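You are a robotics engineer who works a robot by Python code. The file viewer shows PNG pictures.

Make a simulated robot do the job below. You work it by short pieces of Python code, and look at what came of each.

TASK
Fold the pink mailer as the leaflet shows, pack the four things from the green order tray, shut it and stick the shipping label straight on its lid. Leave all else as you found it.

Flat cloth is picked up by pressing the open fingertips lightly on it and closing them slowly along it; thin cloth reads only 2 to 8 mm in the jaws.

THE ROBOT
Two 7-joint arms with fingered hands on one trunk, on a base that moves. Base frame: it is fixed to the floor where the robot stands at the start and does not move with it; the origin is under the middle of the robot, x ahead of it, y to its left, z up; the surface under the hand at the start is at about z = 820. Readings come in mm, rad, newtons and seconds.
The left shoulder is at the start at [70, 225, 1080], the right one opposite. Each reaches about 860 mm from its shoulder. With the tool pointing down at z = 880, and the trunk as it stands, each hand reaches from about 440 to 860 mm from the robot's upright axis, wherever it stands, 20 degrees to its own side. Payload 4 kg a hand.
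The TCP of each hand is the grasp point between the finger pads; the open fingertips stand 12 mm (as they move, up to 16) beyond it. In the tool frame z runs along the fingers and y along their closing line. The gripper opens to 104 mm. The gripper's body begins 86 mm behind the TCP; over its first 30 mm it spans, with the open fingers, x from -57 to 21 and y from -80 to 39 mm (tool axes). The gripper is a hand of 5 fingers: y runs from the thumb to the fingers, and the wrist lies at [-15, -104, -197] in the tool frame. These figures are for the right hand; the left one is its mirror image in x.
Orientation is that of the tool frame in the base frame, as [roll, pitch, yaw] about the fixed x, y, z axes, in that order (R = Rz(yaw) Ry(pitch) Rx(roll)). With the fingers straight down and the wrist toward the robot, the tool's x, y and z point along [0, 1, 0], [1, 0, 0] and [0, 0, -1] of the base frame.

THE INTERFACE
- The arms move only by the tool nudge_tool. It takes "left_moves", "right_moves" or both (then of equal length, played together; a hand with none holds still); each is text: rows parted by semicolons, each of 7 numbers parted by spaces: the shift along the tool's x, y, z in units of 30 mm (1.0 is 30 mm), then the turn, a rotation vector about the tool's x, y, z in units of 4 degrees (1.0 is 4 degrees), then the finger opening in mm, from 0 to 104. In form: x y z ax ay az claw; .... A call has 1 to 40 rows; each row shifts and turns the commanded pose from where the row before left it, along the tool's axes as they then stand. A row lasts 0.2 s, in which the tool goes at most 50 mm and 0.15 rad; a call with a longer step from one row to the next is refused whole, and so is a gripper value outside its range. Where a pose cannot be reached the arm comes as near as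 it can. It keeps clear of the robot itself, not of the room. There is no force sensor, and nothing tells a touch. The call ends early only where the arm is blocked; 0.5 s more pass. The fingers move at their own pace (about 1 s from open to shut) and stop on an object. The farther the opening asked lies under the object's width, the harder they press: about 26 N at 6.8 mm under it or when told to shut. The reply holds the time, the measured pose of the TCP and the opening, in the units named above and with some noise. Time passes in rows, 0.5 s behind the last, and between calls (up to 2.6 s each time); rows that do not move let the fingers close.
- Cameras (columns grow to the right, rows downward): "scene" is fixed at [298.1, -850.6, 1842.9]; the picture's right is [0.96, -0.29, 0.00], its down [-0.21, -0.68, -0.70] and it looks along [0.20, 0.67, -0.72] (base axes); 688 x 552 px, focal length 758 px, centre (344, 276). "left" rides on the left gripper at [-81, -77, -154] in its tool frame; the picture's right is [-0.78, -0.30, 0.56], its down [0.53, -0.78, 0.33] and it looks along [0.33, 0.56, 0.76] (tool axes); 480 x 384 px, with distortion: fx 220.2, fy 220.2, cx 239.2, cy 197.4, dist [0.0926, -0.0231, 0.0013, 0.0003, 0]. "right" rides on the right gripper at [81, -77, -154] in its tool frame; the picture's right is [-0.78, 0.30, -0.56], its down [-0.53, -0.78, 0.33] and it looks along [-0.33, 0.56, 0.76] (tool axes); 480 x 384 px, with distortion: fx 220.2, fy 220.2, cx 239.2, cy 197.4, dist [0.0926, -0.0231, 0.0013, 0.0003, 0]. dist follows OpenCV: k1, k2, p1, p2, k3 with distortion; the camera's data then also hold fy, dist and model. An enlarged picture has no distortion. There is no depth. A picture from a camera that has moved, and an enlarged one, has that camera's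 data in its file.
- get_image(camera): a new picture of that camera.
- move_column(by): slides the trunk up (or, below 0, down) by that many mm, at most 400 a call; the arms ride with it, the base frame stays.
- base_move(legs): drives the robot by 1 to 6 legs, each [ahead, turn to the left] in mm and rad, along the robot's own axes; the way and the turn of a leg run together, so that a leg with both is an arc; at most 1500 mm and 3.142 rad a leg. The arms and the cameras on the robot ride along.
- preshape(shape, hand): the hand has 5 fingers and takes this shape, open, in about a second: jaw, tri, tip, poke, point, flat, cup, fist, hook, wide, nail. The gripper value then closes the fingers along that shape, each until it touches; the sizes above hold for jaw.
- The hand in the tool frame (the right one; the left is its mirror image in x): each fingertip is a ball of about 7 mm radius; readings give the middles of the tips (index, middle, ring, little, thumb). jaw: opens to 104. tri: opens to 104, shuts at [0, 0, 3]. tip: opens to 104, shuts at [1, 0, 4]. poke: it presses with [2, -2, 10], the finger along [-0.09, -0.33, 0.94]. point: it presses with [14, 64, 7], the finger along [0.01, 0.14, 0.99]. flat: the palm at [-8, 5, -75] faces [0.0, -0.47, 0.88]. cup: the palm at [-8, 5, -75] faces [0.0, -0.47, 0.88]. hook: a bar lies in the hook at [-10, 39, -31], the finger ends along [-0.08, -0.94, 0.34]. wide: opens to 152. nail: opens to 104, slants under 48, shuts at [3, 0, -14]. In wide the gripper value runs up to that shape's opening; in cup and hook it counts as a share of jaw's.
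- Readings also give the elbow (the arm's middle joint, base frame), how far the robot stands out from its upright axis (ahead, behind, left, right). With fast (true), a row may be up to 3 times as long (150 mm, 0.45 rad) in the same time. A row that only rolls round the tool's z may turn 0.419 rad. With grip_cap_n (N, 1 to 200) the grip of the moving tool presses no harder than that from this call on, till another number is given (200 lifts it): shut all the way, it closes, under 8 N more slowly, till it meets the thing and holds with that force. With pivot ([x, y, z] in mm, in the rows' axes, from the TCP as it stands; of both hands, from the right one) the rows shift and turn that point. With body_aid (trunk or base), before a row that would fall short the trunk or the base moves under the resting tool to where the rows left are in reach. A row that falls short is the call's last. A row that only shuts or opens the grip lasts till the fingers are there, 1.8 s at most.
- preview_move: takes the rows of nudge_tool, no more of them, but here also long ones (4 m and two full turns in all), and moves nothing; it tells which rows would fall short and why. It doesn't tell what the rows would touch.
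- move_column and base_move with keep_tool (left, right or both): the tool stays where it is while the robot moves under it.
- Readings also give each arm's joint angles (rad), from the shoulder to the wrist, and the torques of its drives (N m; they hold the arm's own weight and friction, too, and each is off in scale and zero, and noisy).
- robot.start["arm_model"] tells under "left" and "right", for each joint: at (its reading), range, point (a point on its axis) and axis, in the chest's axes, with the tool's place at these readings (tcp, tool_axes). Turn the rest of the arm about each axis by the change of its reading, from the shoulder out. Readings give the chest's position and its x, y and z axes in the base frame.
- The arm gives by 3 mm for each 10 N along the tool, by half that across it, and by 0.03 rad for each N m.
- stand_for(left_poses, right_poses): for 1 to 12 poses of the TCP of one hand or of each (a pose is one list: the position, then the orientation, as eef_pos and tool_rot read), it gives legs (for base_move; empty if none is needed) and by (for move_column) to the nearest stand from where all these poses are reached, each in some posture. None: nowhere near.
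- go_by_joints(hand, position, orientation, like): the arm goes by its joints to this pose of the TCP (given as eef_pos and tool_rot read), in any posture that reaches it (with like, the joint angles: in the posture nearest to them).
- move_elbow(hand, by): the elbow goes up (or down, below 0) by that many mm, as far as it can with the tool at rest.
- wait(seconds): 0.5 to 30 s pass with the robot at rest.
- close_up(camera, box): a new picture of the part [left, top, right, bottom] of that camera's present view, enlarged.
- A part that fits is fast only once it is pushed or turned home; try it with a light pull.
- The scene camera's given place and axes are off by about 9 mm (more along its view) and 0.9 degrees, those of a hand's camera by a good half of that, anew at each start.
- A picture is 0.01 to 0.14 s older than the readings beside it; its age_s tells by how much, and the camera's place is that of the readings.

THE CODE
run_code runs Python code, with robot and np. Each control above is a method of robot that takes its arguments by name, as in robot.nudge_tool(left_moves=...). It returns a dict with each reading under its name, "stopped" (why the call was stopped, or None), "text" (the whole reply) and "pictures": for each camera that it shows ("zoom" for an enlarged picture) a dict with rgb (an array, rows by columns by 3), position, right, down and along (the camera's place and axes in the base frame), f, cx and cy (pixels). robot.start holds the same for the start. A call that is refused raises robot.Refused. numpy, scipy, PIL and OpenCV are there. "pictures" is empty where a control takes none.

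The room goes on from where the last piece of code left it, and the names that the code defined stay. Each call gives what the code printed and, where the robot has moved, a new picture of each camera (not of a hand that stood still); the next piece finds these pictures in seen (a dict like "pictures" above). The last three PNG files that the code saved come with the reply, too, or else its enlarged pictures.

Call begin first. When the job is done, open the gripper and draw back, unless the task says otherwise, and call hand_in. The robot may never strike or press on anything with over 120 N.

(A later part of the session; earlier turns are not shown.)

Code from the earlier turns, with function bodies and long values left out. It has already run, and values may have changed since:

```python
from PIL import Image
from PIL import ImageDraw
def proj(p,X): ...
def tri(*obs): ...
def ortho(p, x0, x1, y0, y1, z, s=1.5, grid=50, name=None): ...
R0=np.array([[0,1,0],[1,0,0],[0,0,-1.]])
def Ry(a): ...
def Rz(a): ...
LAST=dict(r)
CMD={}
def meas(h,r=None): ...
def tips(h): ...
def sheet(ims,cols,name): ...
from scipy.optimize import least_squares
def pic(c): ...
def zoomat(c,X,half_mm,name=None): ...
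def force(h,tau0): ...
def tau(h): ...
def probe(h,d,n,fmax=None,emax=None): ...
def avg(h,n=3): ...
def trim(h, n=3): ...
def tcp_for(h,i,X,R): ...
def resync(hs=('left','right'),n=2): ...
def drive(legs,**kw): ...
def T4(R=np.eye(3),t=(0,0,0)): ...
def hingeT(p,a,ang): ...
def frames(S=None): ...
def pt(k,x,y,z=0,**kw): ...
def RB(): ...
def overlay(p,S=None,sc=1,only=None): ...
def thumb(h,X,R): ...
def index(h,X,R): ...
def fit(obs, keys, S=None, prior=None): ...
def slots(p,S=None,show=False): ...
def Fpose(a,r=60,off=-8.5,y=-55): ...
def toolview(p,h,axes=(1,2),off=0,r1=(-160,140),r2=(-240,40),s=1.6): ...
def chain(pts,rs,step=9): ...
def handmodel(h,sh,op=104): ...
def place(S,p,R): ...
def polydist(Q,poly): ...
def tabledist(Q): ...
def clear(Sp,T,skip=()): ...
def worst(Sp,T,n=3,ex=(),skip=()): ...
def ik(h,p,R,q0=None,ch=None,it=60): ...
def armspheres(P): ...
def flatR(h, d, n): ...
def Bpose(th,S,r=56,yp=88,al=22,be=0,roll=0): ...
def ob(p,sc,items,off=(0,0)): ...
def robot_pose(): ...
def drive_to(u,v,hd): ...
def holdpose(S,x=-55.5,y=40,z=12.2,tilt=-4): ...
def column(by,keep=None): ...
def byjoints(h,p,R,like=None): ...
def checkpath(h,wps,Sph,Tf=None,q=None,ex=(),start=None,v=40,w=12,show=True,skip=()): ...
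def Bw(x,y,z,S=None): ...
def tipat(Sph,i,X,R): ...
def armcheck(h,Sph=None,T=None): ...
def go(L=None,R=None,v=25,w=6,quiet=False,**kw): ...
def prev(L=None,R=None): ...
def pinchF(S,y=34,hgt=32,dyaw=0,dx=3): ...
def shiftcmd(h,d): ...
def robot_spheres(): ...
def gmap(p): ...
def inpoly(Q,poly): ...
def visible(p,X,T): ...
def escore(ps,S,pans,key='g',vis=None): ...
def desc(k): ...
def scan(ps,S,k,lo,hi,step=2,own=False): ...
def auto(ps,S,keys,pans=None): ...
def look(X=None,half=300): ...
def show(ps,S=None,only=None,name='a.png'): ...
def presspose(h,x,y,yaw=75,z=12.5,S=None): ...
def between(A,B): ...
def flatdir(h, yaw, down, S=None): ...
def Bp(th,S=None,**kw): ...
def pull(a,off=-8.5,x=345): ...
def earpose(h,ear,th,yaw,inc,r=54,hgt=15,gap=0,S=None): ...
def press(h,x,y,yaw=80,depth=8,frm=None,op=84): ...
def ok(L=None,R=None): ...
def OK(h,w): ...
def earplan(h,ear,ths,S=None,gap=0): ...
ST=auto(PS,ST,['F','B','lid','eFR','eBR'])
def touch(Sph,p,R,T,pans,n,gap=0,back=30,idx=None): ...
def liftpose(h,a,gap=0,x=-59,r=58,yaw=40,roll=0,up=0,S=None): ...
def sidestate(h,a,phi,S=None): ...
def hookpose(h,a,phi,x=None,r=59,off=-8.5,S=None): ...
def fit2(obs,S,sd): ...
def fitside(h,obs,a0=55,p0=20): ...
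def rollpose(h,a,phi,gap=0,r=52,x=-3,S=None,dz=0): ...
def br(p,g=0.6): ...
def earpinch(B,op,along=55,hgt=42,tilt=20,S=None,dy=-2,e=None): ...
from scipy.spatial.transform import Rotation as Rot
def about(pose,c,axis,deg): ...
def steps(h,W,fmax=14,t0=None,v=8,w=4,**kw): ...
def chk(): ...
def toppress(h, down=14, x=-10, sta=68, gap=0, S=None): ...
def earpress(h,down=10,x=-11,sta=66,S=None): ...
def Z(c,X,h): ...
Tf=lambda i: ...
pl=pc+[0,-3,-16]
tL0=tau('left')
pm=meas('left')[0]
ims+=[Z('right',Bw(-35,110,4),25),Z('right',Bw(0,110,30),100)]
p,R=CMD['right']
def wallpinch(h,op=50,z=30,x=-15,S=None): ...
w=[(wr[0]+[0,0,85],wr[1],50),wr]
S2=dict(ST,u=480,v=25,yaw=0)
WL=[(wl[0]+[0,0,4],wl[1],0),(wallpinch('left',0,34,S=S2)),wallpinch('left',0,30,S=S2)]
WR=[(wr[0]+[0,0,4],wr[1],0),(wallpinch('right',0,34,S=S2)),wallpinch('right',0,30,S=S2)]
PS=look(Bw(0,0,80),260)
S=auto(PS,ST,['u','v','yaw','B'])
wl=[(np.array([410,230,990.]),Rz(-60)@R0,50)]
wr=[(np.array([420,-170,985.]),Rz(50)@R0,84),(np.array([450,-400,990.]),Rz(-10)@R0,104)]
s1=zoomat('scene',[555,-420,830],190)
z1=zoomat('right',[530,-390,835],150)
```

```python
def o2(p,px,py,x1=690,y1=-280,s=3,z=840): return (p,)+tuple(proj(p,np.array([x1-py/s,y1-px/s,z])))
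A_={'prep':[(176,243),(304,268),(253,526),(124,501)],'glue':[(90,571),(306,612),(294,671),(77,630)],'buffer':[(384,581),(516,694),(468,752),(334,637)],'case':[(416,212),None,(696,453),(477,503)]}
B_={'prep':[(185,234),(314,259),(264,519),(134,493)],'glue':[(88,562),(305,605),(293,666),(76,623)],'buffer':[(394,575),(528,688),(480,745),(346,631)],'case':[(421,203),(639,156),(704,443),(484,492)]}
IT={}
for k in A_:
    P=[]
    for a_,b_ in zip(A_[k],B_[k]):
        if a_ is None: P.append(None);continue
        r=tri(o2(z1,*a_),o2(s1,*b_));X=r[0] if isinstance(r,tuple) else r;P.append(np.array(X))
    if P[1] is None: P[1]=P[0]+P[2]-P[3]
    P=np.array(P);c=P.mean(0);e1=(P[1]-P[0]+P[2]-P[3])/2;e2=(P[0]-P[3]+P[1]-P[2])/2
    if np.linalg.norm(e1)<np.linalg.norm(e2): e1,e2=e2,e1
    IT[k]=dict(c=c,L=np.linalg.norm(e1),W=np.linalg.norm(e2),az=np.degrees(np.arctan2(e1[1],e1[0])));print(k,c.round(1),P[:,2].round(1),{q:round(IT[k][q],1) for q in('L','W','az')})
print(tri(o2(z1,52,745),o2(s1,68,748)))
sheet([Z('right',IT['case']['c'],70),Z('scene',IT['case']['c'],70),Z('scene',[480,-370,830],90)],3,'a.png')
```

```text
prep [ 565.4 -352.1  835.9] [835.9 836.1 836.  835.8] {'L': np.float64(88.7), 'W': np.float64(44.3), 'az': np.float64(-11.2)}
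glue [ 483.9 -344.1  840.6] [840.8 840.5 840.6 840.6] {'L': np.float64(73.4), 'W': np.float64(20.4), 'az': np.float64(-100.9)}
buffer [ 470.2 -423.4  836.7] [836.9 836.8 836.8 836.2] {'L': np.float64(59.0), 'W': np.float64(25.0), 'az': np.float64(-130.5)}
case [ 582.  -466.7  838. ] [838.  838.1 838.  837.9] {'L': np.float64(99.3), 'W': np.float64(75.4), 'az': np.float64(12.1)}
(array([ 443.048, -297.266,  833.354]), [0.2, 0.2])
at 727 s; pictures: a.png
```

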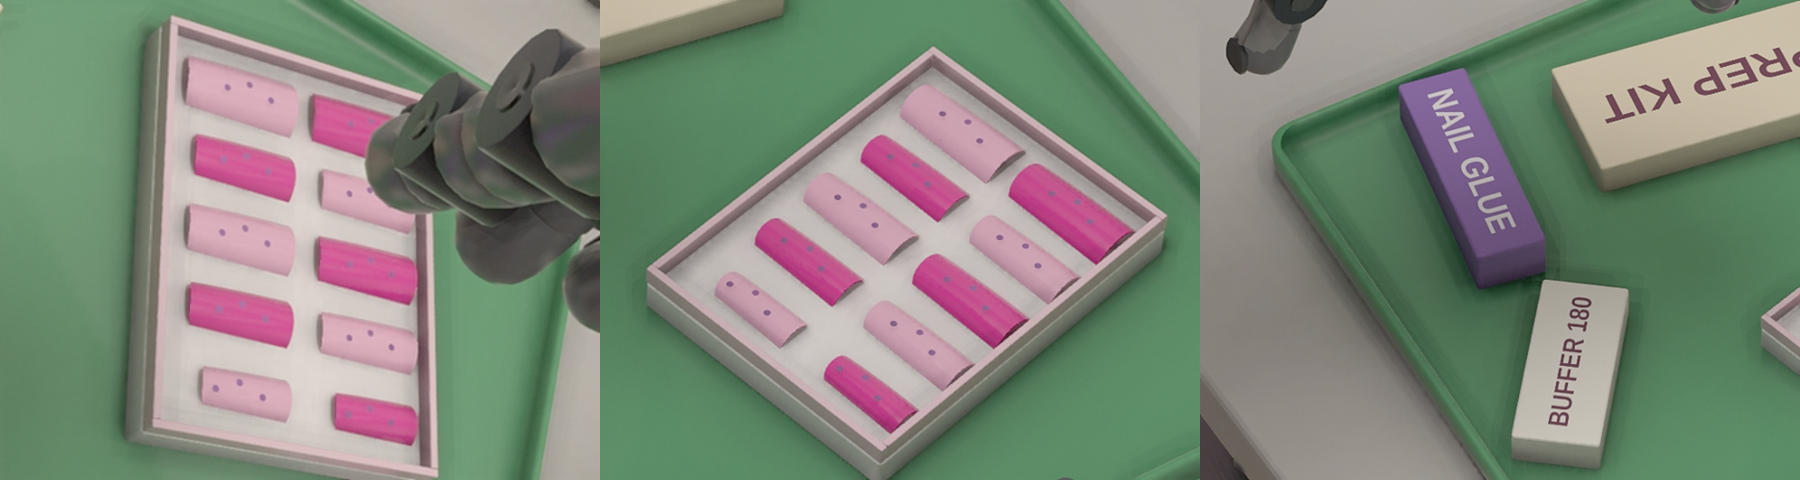

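```python
ZT=822.6
def grasp(k,yaw,tilt=0,off=0,zc=9.3):
    # tip centres zc above the tray floor; off: item's centre at tool x=-3-off
    R=Rz(yaw)@Ry(tilt)@R0;c=IT[k]['c'];X=np.array([c[0],c[1],ZT+zc])
    return X-R@[-3-off,-1.5,3.5],R
def putpose(x,y,yaw,tilt=0,off=0,zc=9.3,S=None):
    S=S or ST;R=Rz(S['yaw']+yaw)@Ry(tilt)@R0;return Bw(x,y,1.25+zc,S)-R@[-3-off,-1.5,3.5],R
PL={'glue':(-10.9,-40,42,0,0),'buffer':(-40.5,-37,-36,0,0),'case':(-77.9,21,40,90,9),'prep':(78.8,24,-42,90,10)}
for k,(yg,x,y,yp,off) in PL.items():
    for tilt in((0,10,18) if yp==0 else (0,)):
        p,R=putpose(x,y,yp,tilt,off);Sp=place(handmodel('right','jaw',IT[k]['W']+8),p,R)
        print(k,tilt,worst(Sp,frames(),n=3,skip=('base','table')))
    p,R=grasp(k,yg,0,off);q,e,m,P=ik('right',p,R);print('  grasp',p.round(1),q.round(2),round(e,1),round(m,2))
print(handmodel('right','jaw',30)[[4,60,61,62,63,64,65,66]].round())
```

```text
glue 0 [(-9.4, 'F', 55), (4.4, 'table', 0), (39.8, 'IL', 54)]
glue 10 [(0.4, 'table', 0), (1.5, 'F', 56), (40.7, 'IL', 54)]
glue 18 [(-2.6, 'table', 0), (8.8, 'F', 4), (41.1, 'IL', 54)]
  grasp [ 486.  -341.4  835.4] [ 1.02  1.12 -1.28  1.68  0.79 -0.95  0.96] 0.0 0.83
buffer 0 [(-6.9, 'F', 54), (4.4, 'table', 0), (26.8, 'IR', 47)]
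buffer 10 [(0.0, 'table', 0), (3.9, 'F', 55), (26.7, 'IR', 47)]
buffer 18 [(-3.4, 'table', 0), (9.6, 'F', 4), (26.2, 'IR', 22)]
  grasp [ 473.3 -422.1  835.4] [ 1.02  1.15 -1.28  1.62  0.7  -1.17  1.37] 0.0 0.83
case 0 [(4.4, 'table', 0), (5.9, 'IL', 36), (8.9, 'eBL', 36)]
  grasp [ 594.  -465.6  835.4] [ 1.25  0.53 -1.23  0.53  0.63 -1.31  1.48] 0.0 0.49
prep 0 [(4.4, 'table', 0), (15.2, 'lid', 22), (15.9, 'B', 3)]
  grasp [ 553.  -348.1  835.4] [ 1.32  0.44 -1.2   0.04  1.93 -1.52 -1.87] 8.2 0.0
Traceback (most recent call last):
  File "code147", line 14, in <module>
    print(handmodel('right','jaw',30)[[4,60,61,62,63,64,65,66]].round())
          ~~~~~~~~~~~~~~~~~~~~~~~~~~~^^^^^^^^^^^^^^^^^^^^^^^^^^
IndexError: index 60 is out of bounds for axis 0 with size 60
at 727 s; pictures: none, as the robot has not moved
```

```python
def ITspheres():
    pass
def boxdist(Sp,k):
    I=IT[k];q=(Sp[:,:3]-np.r_[I['c'][:2],(I['c'][2]+ZT)/2])@Rz(I['az']);d=abs(q)-[I['L']/2,I['W']/2,(I['c'][2]-ZT)/2]
    return np.linalg.norm(np.maximum(d,0),axis=1)+np.minimum(d.max(1),0)-Sp[:,3]
def pick_down(k,yaw,off=0,extra=12,via=()):
    p,R=grasp(k,yaw,0,off);op=IT[k]['W']+extra
    Sp=place(handmodel('right','jaw',op),p,R);print({j:round(boxdist(Sp,j).min(),1) for j in IT})
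    w=list(via)+[(p+[0,0,70],R,op),(p+[0,0,25],R,op)];ok(R=w+[(p,R)]);go(R=w,v=30,w=8)
    e=meas('right')[0]-CMD['right'][0]
    return p,R,op
pg,Rg,og=pick_down('glue',-10.9)
def tipview(k):
    c=IT[k]['c'];ims=[]
    for cam,hf in(('right',75),('scene',85)):
        z=br(zoomat(cam,c,hf));sc=600/z['rgb'].shape[1];I=Image.fromarray(z['rgb']).resize((600,480),Image.BICUBIC);D=ImageDraw.Draw(I)
        P=[c+Rz(IT[k]['az'])@[a*IT[k]['L']/2,b*IT[k]['W']/2,0] for a,b in((1,1),(1,-1),(-1,-1),(-1,1),(1,1))]
        D.line([tuple((proj(z,x)+.5)*sc) for x in P],fill=(0,255,255))
        for t in tips('right'):
            u,v=(proj(z,np.array(t))+.5)*sc;D.ellipse([u-2,v-2,u+2,v+2],fill=(255,255,0))
        ims.append(np.array(I))
    sheet(ims,2,'a.png')
go(R=[(pg,Rg)],v=8);print(np.round(tips('right'),1));tipview('glue')
```

```text
{'prep': np.float64(-1.4), 'glue': np.float64(5.0), 'buffer': np.float64(14.5), 'case': np.float64(52.0)}
right pos [ 488.3 -339.   858.8] err [ 2.3  2.4 -1.6] ang 0.4 open 57.2 jaw q [ 1.08  1.14 -1.29  1.7   0.84 -0.99  0.94]
right pos [ 488.  -339.   837.2] err [2.1 2.4 1.8] ang 0.3 open 32.3 jaw q [ 1.03  1.12 -1.3   1.68  0.79 -0.95  0.96]
[[ 511.5 -337.2  832.9]
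 [ 507.6 -353.8  833.8]
 [ 506.6 -370.8  836.1]
 [ 506.2 -385.5  849. ]
 [ 464.4 -334.8  833.7]]
at 730 s; pictures: scene, right, a.png
```

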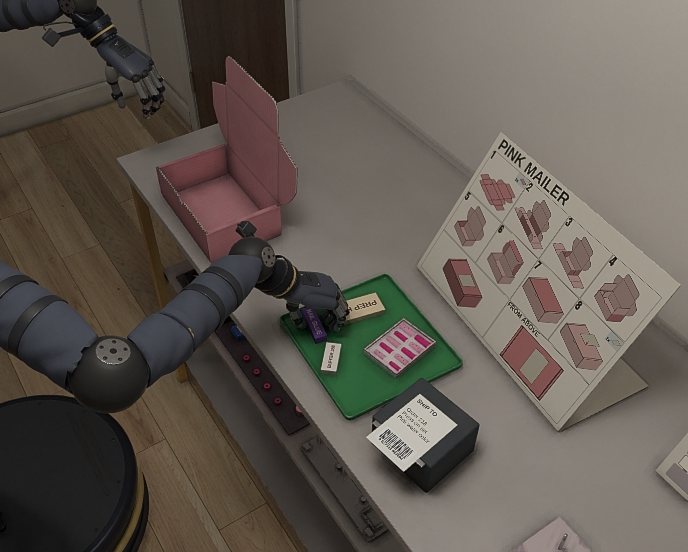

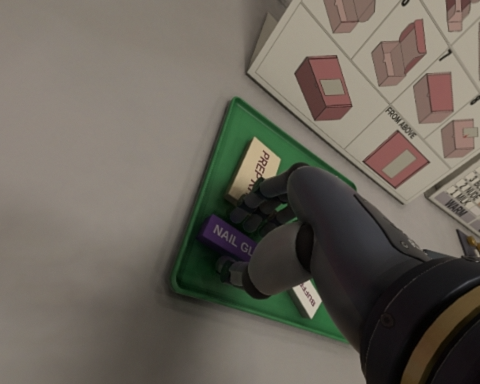

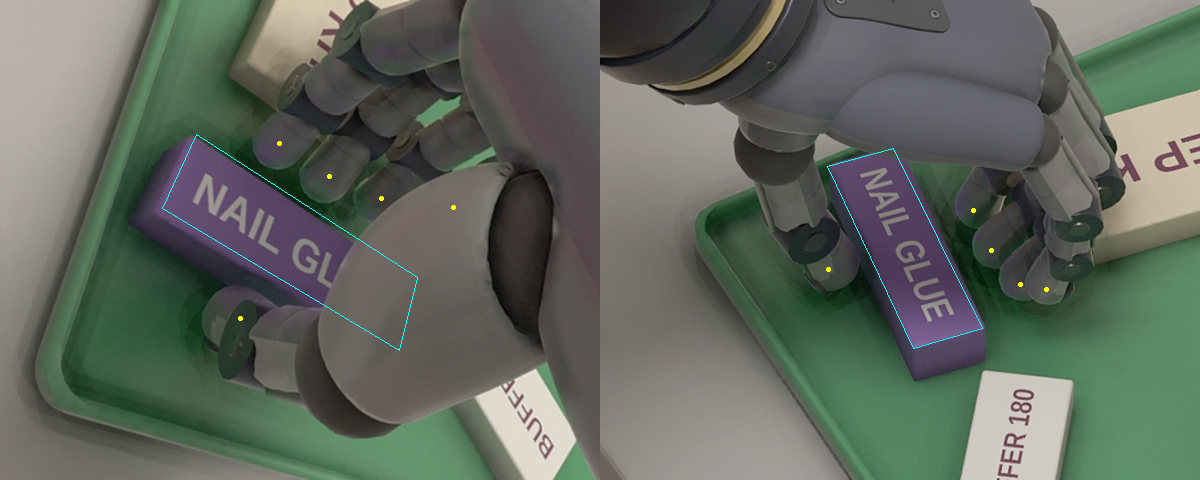

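```python
def pick_close(k,p,R):
    go(R=[(p,R,max(0,IT[k]['W']-12))],grip_cap_n=12,quiet=True);pm=meas('right')[0];o=LAST['right_opening']
    go(R=[(p+[0,0,15],R),(p+[0,0,70],R)],v=15,quiet=True);print('open',o,LAST['right_opening']);return pm
pm=pick_close('glue',pg,Rg)
pp_,Rp_=putpose(-38,42,0,10,0,zc=11)
w=[(np.array([470,-280,960.]),Rg),(pp_+[0,0,105],Rp_)]
checkpath('right',w+[(pp_,Rp_)],handmodel('right','jaw',20));ok(R=w+[(pp_,Rp_)]);go(R=w,v=30)
PS=look(Bw(0,0,80),260);show(PS)
```

```text
open 20.6 20.2
0 q [ 1.19  1.1  -1.16  1.91  0.9  -1.32  1.  ] err 0.0 marg 0.61 (92.3, 'table', 0) (259.6, 'table', 20)
1 q [ 1.31  0.2  -1.31  1.6   0.85 -1.66  1.28] err 0.0 marg 0.35 (42.6, 'IR', 0) (171.2, 'tuck', 20)
2 q [ 1.15  0.2  -1.41  1.52  0.7  -1.48  1.3 ] err 0.0 marg 0.41 (0.2, 'base', 0) (116.2, 'F', 20)
right pos [445.1  73.6 940.5] err [ 2.7  2.2 -1.5] ang 0.2 open 20.2 jaw q [ 1.34  0.2  -1.35  1.58  0.88 -1.62  1.3 ]
at 737 s; pictures: scene, right, a.png
```

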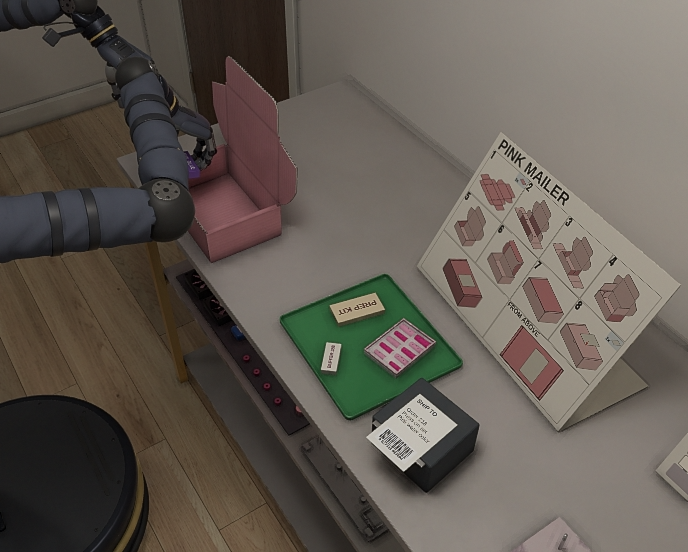

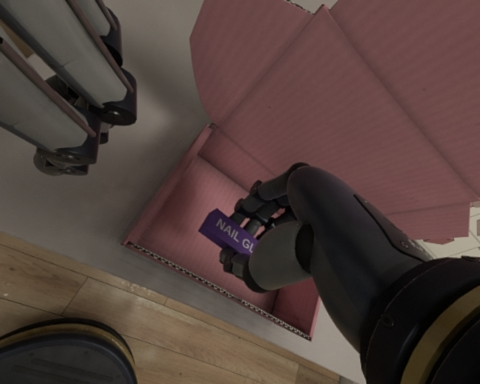

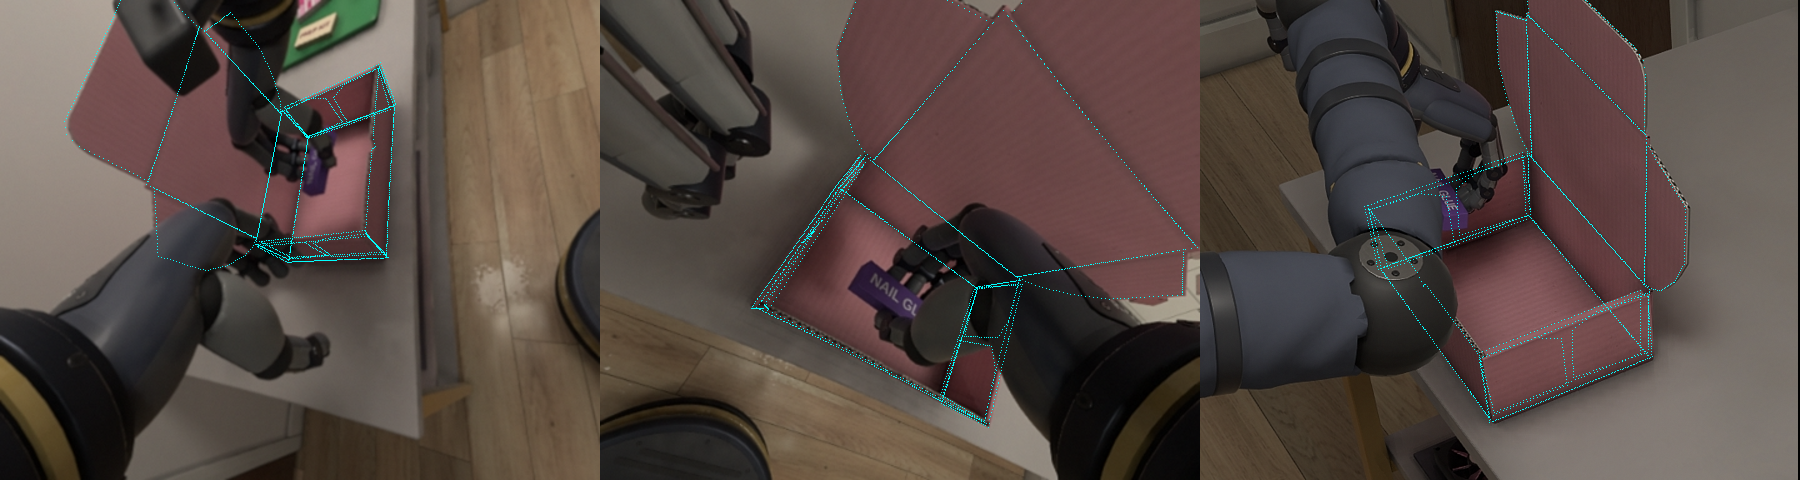

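```python
go(L=[(np.array([410,310,990.]),Rz(-60)@R0,50)],v=25,quiet=True)
def put_down(k,p,R,extra=8):
    go(R=[(p+[0,0,12],R)],v=15,quiet=True);t0=tau('right');go(R=[(p,R)],v=5);print('F',force('right',t0).round(1))
    go(R=[(p,R,IT[k]['W']+extra)],quiet=True);robot.nudge_tool(right_moves='0 0 0 0 0 0 %.1f'%(IT[k]['W']+extra))
    go(R=[(p+[0,0,25],R),(p+[0,0,110],R)],v=15,quiet=True)
put_down('glue',pp_+[-2,-2,0.5],Rp_)
ims=[Z('right',Bw(0,0,0),140)]
go(R=[(CMD['right'][0],CMD['right'][1],37)],quiet=True)
pg,Rg,og=pick_down('buffer',-40.5,via=[(np.array([450,-200,960.]),R0,37)])
e=meas('right')[0]-CMD['right'][0];pg=pg-np.r_[e[:2]*0.7,0]
go(R=[(pg,Rg)],v=8);print(np.round(tips('right'),1));tipview('buffer');sheet(ims,1,'b.png')
```

```text
right pos [440.1  70.6 838. ] err [-0.3  1.2  0.5] ang 0.2 open 18.8 jaw q [ 1.18  0.21 -1.46  1.53  0.73 -1.46  1.33]
F [ 0.4 -0.5  2.3]
{'prep': np.float64(63.4), 'glue': np.float64(19.6), 'buffer': np.float64(5.0), 'case': np.float64(22.2)}
right pos [ 473.6 -421.9  858.1] err [ 0.4  0.3 -2.3] ang 0.1 open 36.6 jaw q [ 1.04  1.17 -1.25  1.65  0.72 -1.22  1.34]
right pos [ 473.8 -419.5  835.9] err [0.8 2.8 0.5] ang 0.2 open 36.9 jaw q [ 1.02  1.15 -1.29  1.61  0.69 -1.16  1.38]
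[[ 496.6 -430.8  832.6]
 [ 486.1 -445.2  831.6]
 [ 475.7 -457.7  835.8]
 [ 467.8 -469.5  847.9]
 [ 454.1 -402.2  832.9]]
at 751 s; pictures: scene, right, left, a.png, b.png
```

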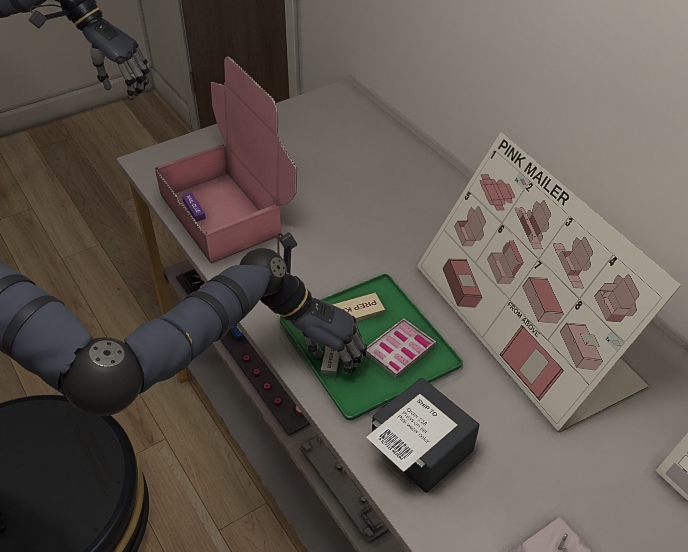

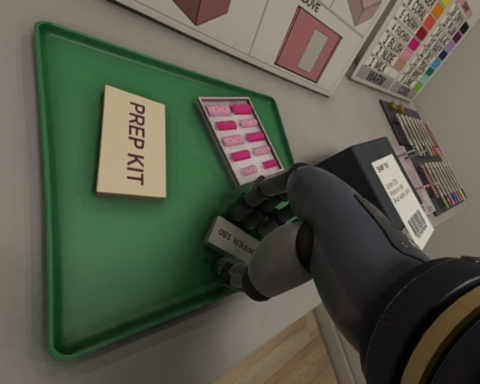

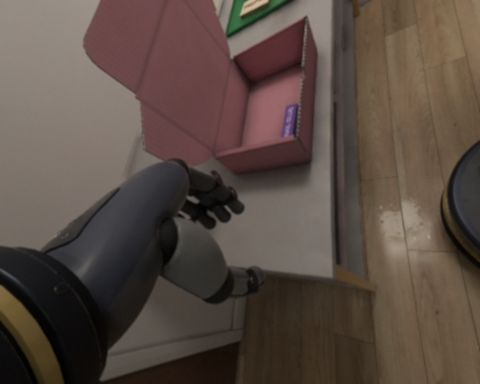

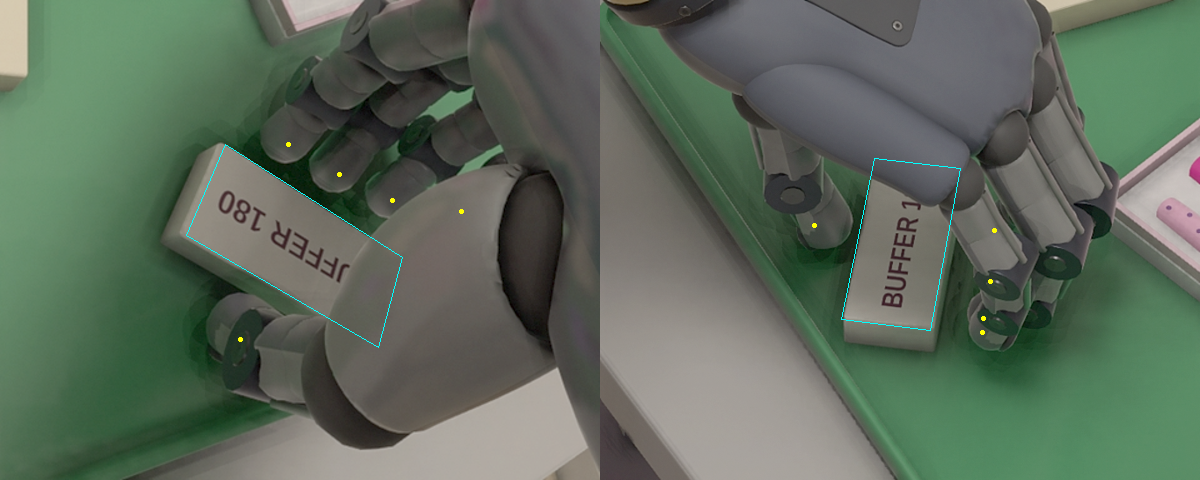

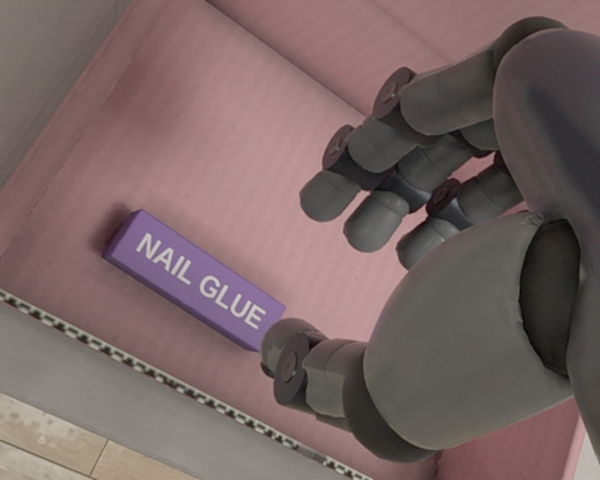

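```python
def refit(keys=('u','v','yaw','B'),name='a.png',cams=(0,1,2)):
    PS=look(Bw(0,0,80),260);S=auto([PS[i] for i in cams],ST,list(keys));ST.update(S);show(PS,S,name=name);return PS
PS=refit(cams=(0,2))
pm=pick_close('buffer',pg,Rg)
pp_,Rp_=putpose(-35,-34,0,10,0,zc=11)
w=[(np.array([460,-280,960.]),Rz(-15)@R0),(pp_+[0,0,110],Rp_)]
checkpath('right',w+[(pp_,Rp_)],handmodel('right','jaw',25));ok(R=w+[(pp_,Rp_)]);go(R=w,v=30)
put_down('buffer',pp_+[-1,-1.5,0.5],Rp_,extra=7)
ims=[Z('right',Bw(0,0,0),140)];sheet(ims,1,'b.png')
```

```text
{'u': 477.2, 'v': 25.7, 'yaw': 0.7, 'B': 85.4}
open 23.9 21.6
0 q [ 1.17  1.1  -1.15  1.95  0.86 -1.38  1.09] err 0.0 marg 0.57 (87.8, 'table', 0) (255.9, 'table', 20)
1 q [ 1.28  0.42 -1.26  1.75  0.89 -1.64  1.19] err 0.0 marg 0.37 (42.5, 'SR', 1) (172.1, 'tuck', 20)
2 q [ 1.11  0.42 -1.37  1.67  0.72 -1.44  1.22] err 0.0 marg 0.43 (-0.2, 'base', 0) (115.9, 'F', 20)
right pos [445.4  -1.6 943.9] err [ 0.7  4.1 -3.1] ang 0.1 open 21.6 jaw q [ 1.31  0.42 -1.31  1.74  0.92 -1.6   1.22]
right pos [445.6  -5.1 838.6] err [1.9 2.1 1.1] ang 0.3 open 21.9 jaw q [ 1.15  0.43 -1.42  1.68  0.74 -1.42  1.25]
F [ 1.2 -0.8  3.5]
at 764 s; pictures: scene, right, a.png, b.png
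```

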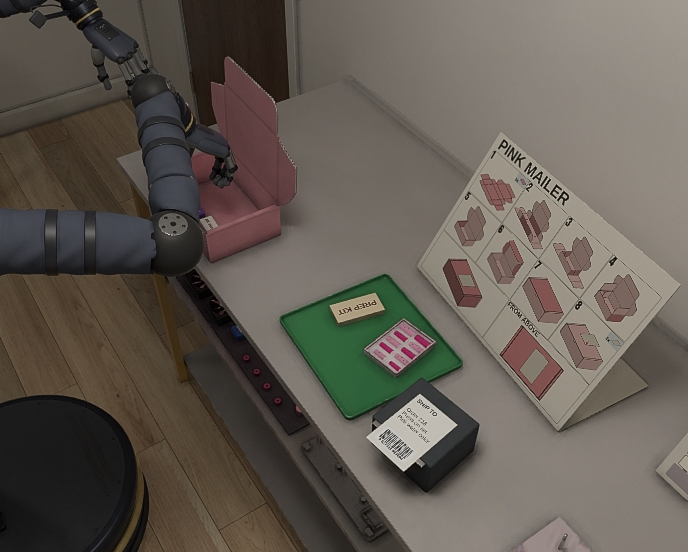

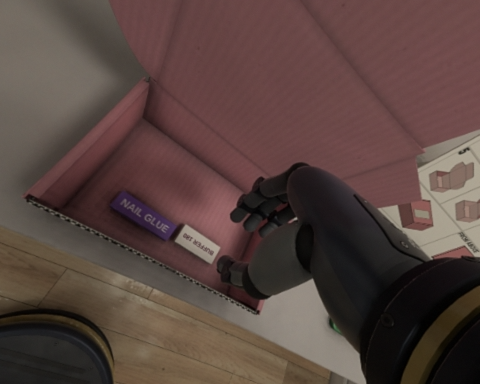

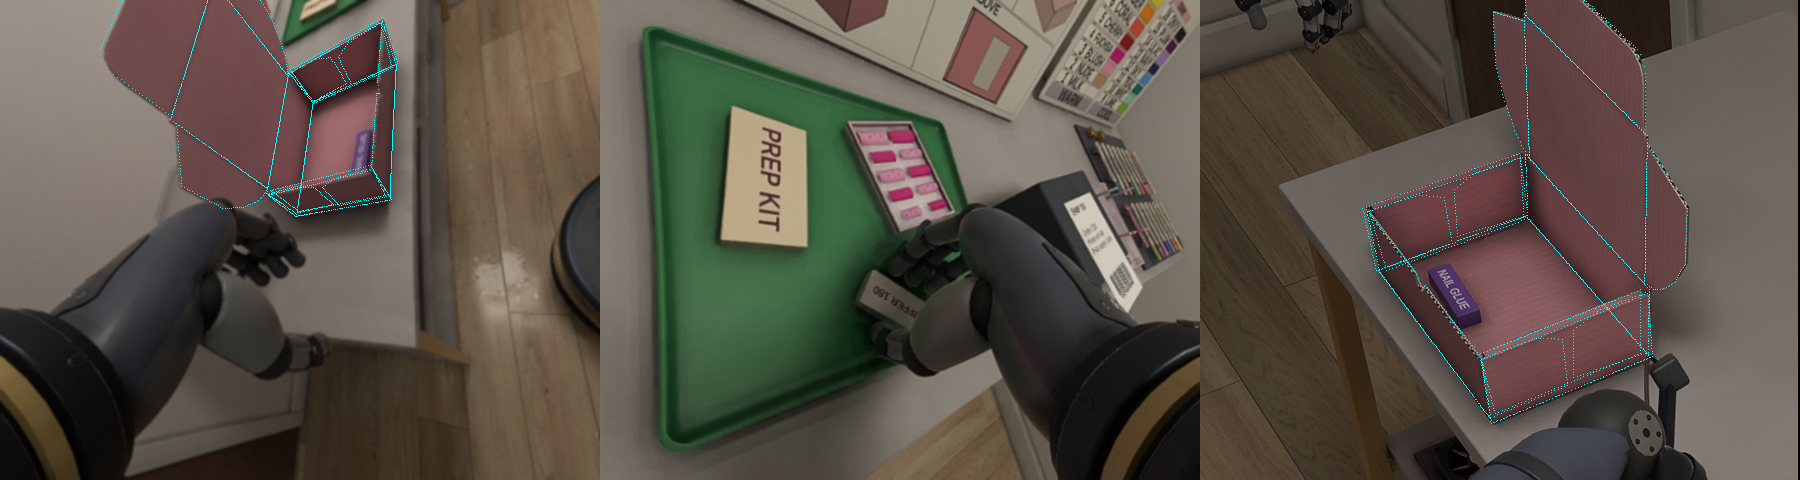

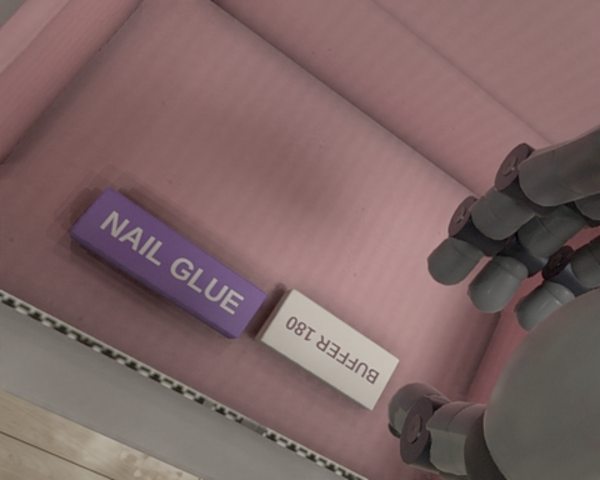

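```python
z=br(zoomat('right',Bw(0,10,0),150));i1=ortho(z,390,570,-100,150,841,s=3,grid=20);i2=ortho(z,390,570,-100,150,823,s=3,grid=20);sheet([i1,i2],2,'b.png')
go(R=[(CMD['right'][0]+[0,0,10],CMD['right'][1],88)],quiet=True)
via=[(np.array([450,-200,970.]),R0,88),(np.array([530,-400,950.]),Rz(-60)@R0,88)]
p,R=grasp('case',-77.9,0,9);checkpath('right',via+[(p+[0,0,70],R),(p,R)],handmodel('right','jaw',88))
pg,Rg,og=pick_down('case',-77.9,off=9,extra=13,via=via)
tipview('case');print(np.round(tips('right'),1))
```

```text
0 q [ 1.2   0.99 -1.14  2.02  0.9  -1.39  0.98] err 0.0 marg 0.40 (50.7, 'lid', 36) (183.5, 'tuck', 20)
1 q [ 1.22  0.9  -1.12  1.43  0.69 -1.65  1.44] err 0.0 marg 0.36 (96.4, 'dR', 0) (219.1, 'dR', 20)
2 q [ 1.31  0.6  -1.17  0.68  0.6  -1.47  1.44] err 0.0 marg 0.39 (74.1, 'table', 0) (199.4, 'dR', 20)
3 q [ 1.24  0.53 -1.2   0.52  0.6  -1.31  1.47] err 0.0 marg 0.49 (4.1, 'table', 0) (174.8, 'table', 20)
{'prep': np.float64(29.2), 'glue': np.float64(94.7), 'buffer': np.float64(77.6), 'case': np.float64(3.4)}
right pos [ 594.6 -465.3  859.8] err [ 0.6  0.3 -0.6] ang 0.4 open 86.2 jaw q [ 1.26  0.56 -1.2   0.59  0.61 -1.36  1.47]
[[ 611.3 -514.9  855.1]
 [ 594.5 -517.6  855.6]
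 [ 578.8 -521.   858.7]
 [ 564.5 -525.8  875.2]
 [ 583.1 -414.5  856.7]]
at 769 s; pictures: scene, right, b.png, a.png
```

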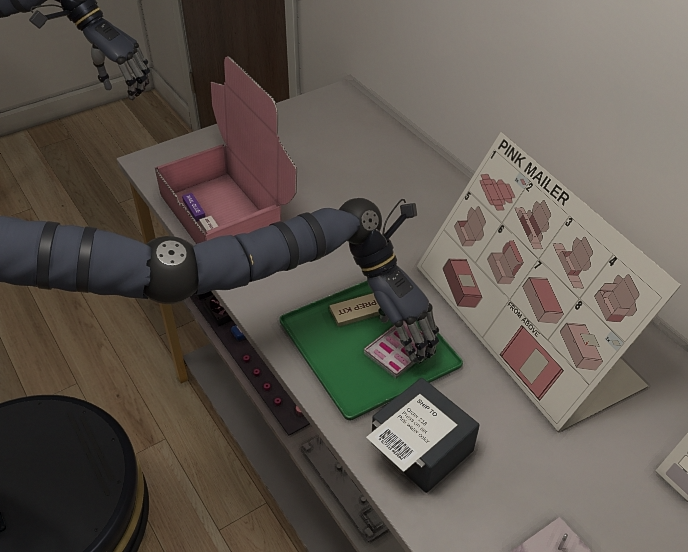

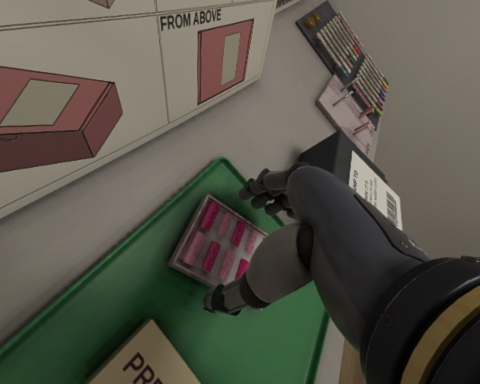

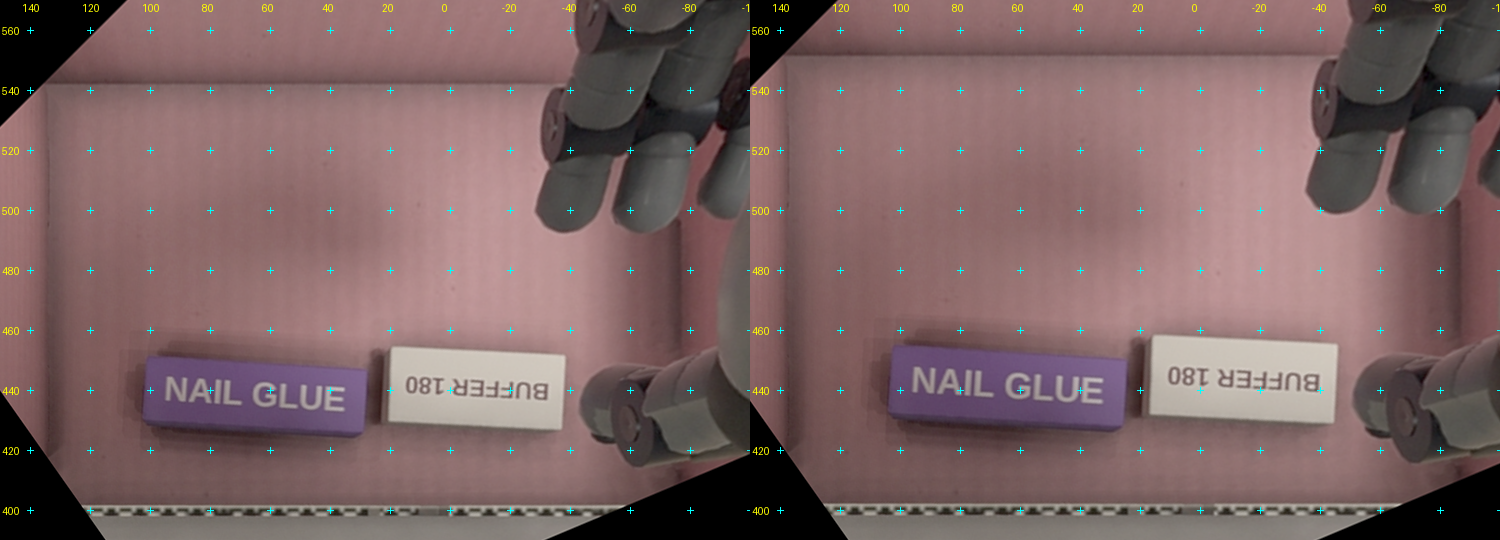

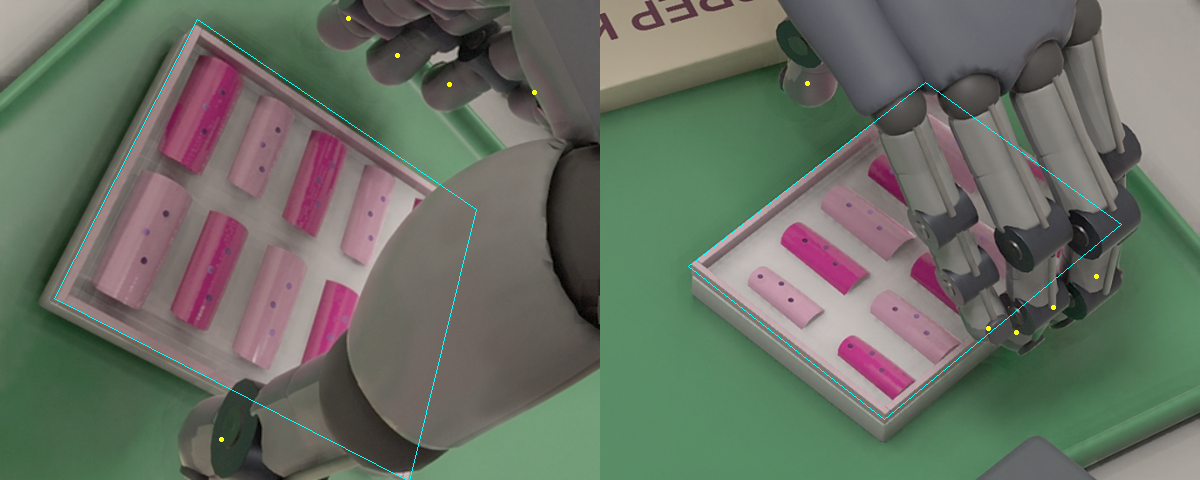

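```python
go(R=[(pg+[0,0,0.3],Rg)],v=8);print(np.round(tips('right'),1))
go(R=[(pg+[0,0,0.3],Rg,62)],grip_cap_n=12);pm,Rm=meas('right')
go(R=[(pg+[0,0,15],Rg),(pg+[-10,10,80],Rg)],v=15)
pp_,Rp_=putpose(24,38,90,0,9,zc=9.6)
via=[(np.array([500,-330,950.]),Rz(-35)@R0),(np.array([470,-230,960.]),Rz(30)@R0),(np.array([460,-120,960.]),Rz(75)@R0),(pp_+[-15,0,115],Rp_)]
checkpath('right',via+[(pp_+[0,0,60],Rp_),(pp_,Rp_)],handmodel('right','jaw',76));ok(R=via+[(pp_,Rp_)])
z=br(zoomat('right',meas('right')[0]+[0,0,-5],85));Image.fromarray(z['rgb']).resize((960,768),Image.BICUBIC).save('a.png');Tz=meas('right')
```

```text
right pos [ 594.5 -462.5  836.4] err [0.5 3.1 0.7] ang 0.3 open 86.2 jaw q [ 1.23  0.51 -1.2   0.5   0.6  -1.29  1.47]
[[ 611.3 -512.1  832. ]
 [ 594.5 -514.8  832.5]
 [ 578.7 -518.2  835.5]
 [ 564.4 -522.9  851.9]
 [ 583.1 -411.7  833. ]]
right pos [ 594.6 -462.6  836.3] err [0.6 3.  0.6] ang 0.3 open 69.7 jaw q [ 1.23  0.51 -1.2   0.5   0.6  -1.29  1.47]
right pos [ 582.5 -453.9  916.2] err [-1.5  1.7  0.8] ang 0.3 open 69.5 jaw q [ 1.3   0.66 -1.2   0.82  0.63 -1.52  1.5 ]
0 q [ 1.18  1.01 -1.15  1.73  0.76 -1.5   1.27] err 0.0 marg 0.44 (92.8, 'table', 0) (198.5, 'dR', 20)
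1 q [ 1.17  1.08 -1.12  1.8   1.3  -1.06  0.18] err 0.0 marg 0.60 (71.9, 'dR', 34) (244.9, 'dR', 20)
2 q [ 1.23  0.79 -1.14  1.59  1.69 -1.21 -0.62] err 0.0 marg 0.75 (37.4, 'dR', 3) (182.2, 'dR', 20)
3 q [ 1.32  0.3  -1.25  1.25  1.68 -1.22 -0.72] err 0.0 marg 0.70 (38.6, 'lid', 22) (69.4, 'tuck', 20)
4 q [ 1.26  0.26 -1.29  1.13  1.68 -1.16 -0.84] err 0.0 marg 0.66 (15.7, 'IL', 37) (48.9, 'tuck', 20)
5 q [ 1.18  0.23 -1.32  1.05  1.67 -1.08 -0.93] err 0.0 marg 0.63 (2.1, 'base', 0) (45.1, 'lid', 20)
at 773 s; pictures: scene, right, a.png
```

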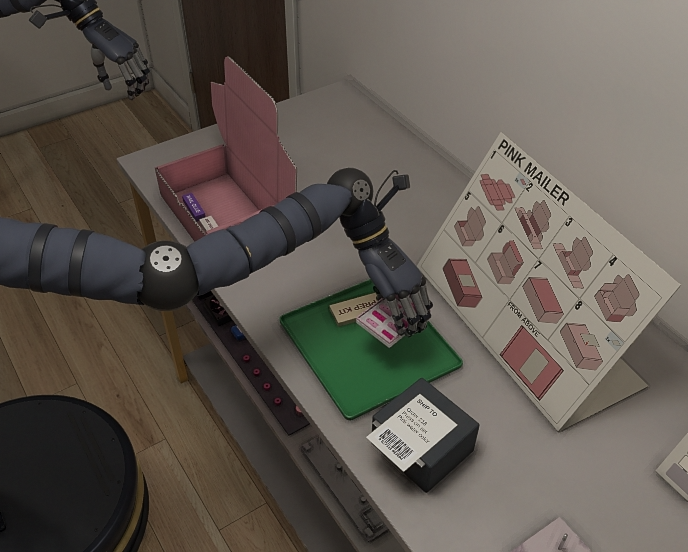

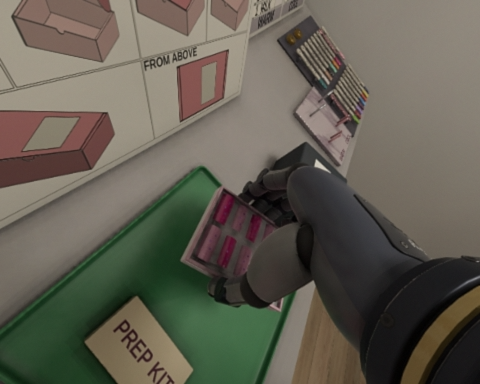

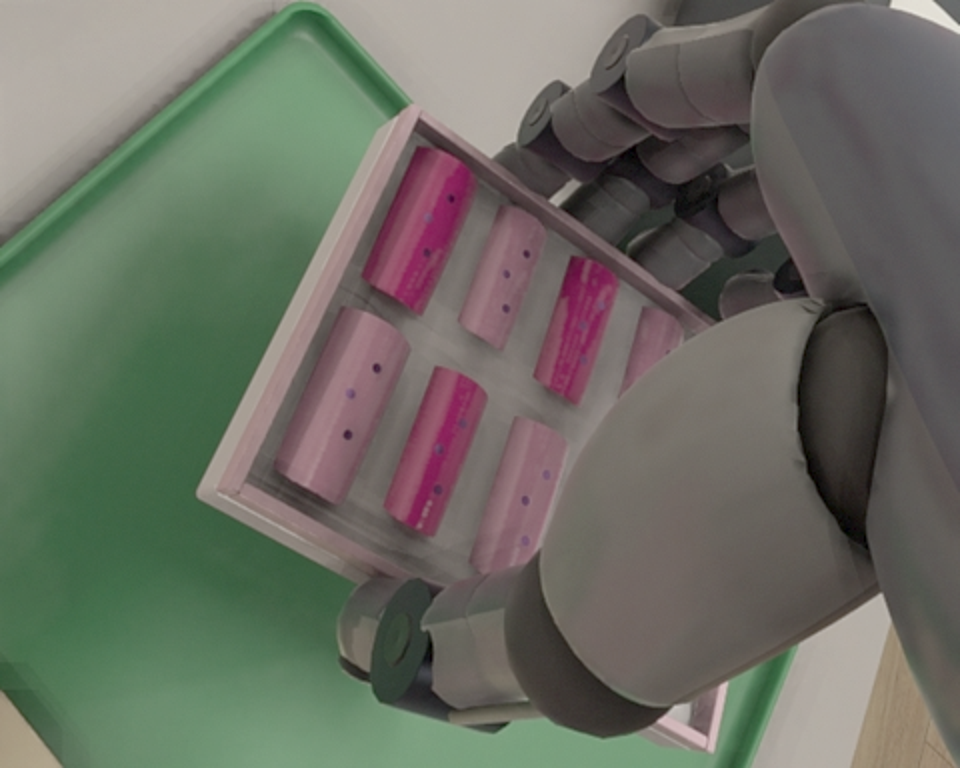

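```python
zs=br(zoomat('scene',meas('right')[0]+[-10,0,-5],90));Image.fromarray(zs['rgb']).resize((960,770),Image.BICUBIC).save('a.png')
def fitcase(obs,x0=(-12,0,-3,0,0,0),L=99.3,W=75.4,T=None):
    T=T or meas('right')
    def rs(x):
        Q=Rot.from_euler('xyz',x[3:],degrees=True).as_matrix();out=[]
        for p,(a,b,c),uv in obs: out+=list(proj(p,T[0]+T[1]@(x[:3]+Q@[a*L/2,b*W/2,c]))-uv)
        return out+list(0.05*(x-x0))
    s=least_squares(rs,np.array(x0,float));print(s.x.round(1),np.round(s.fun[:-6],1));return s.x
obs=[(z,(1,1,0),(414/2,106/2)),(z,(1,-1,0),(218/2,492/2)),(z,(-1,-1,0),(711/2,752/2)),(z,(1,-1,15.4),(197/2,494/2))]
x=fitcase(obs);print((Tz[1].T@(np.array(tips('right'))-Tz[0]).T).T.round(1))
```

```text
[-16.    2.5   3.1  -5.7  -4.7   1. ] [ 1.7  0.9 -0.3 -0.5  0.6 -1.2 -1.7  0.8]
[[  6.6  43.    4.6]
 [-10.8  43.2   4.5]
 [-28.4  43.   -0. ]
 [-43.2  38.6 -11.5]
 [  0.4 -41.3   3.4]]
at 773 s; pictures: a.png
```

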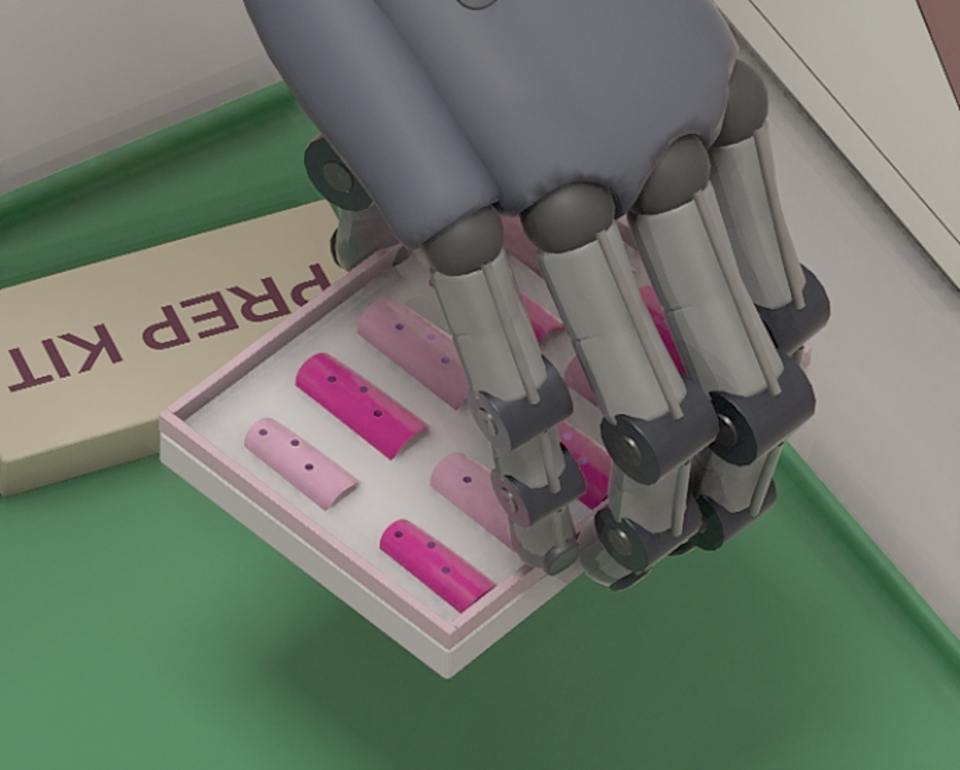

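```python
k=960/688
obs2=obs+[(zs,(-1,-1,0),(162/k,413/k)),(zs,(-1,1,0),(453/k,630/k)),(zs,(-1,1,15.4),(449/k,679/k)),(zs,(-1,-1,15.4),(160/k,460/k))]
x=fitcase(obs2);x=fitcase(obs2,L=97,W=73)
print([ (Tz[1].T@(tri((z,u1/2,v1/2),(zs,u2/k,v2/k))[0]-Tz[0])).round(1) for (u1,v1),(u2,v2) in(((711,752),(162,413)),((414,106),(812,350)))])
```

```text
[-12.3   0.7  -2.7  -1.1  -0.6   0.3] [-0.4 -7.1  0.7 -2.3  3.6  0.6 -6.7  1.4 -4.1 -2.7  0.5 -1.3  0.9  3.5 -3.2  3.7]
[-12.1  -0.2  -1.9   0.    0.4   0.1] [-1.7 -0.4  5.2 -1.7 -0.6 -2.4 -3.8  2.6  0.5 -2.2 -1.7 -2.5 -1.5  1.   1.2  3. ]
[array([-61. , -37. ,  -1.3]), array([36.2, 37.8, -1.7])]
at 773 s; pictures: none, as the robot has not moved
```

```python
Rp_=Rz(90+0.3)@R0;pp_=np.array([489.8,64,836.6])
via=[(np.array([500,-330,950.]),Rz(-35)@R0),(np.array([460,-230,960.]),Rz(30)@R0),(np.array([450,-120,960.]),Rz(75)@R0),(pp_+[-18,0,118],Rp_),(pp_+[-2,0,80],Rp_),(pp_+[0,0,30],Rp_)]
ok(R=via+[(pp_,Rp_)]);go(R=via[:4],v=25,w=6,quiet=True);go(R=via[4:],v=10)
def boxview(name='a.png',z1=841,z2=823):
    ims=[]
    for cam in('right','left','scene'):
        ims.append(Z(cam,Bw(0,20,15),130))
    sheet(ims,3,name)
boxview()
z=br(zoomat('right',Bw(-10,40,20),100));pm,Rm=meas('right');print('top',pm[2]+2)
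sheet([ortho(z,410,560,-20,130,841,s=4,grid=10),ortho(z,410,560,-20,130,pm[2]+2,s=4,grid=10)],2,'b.png')
```

```text
right pos [490.8  67.4 864.5] err [ 1.   3.4 -2.1] ang 0.4 open 70.1 jaw q [ 1.21  0.24 -1.28  1.08  1.66 -1.13 -0.89]
top 866.4999999999999
at 783 s; pictures: scene, right, a.png, b.png
```

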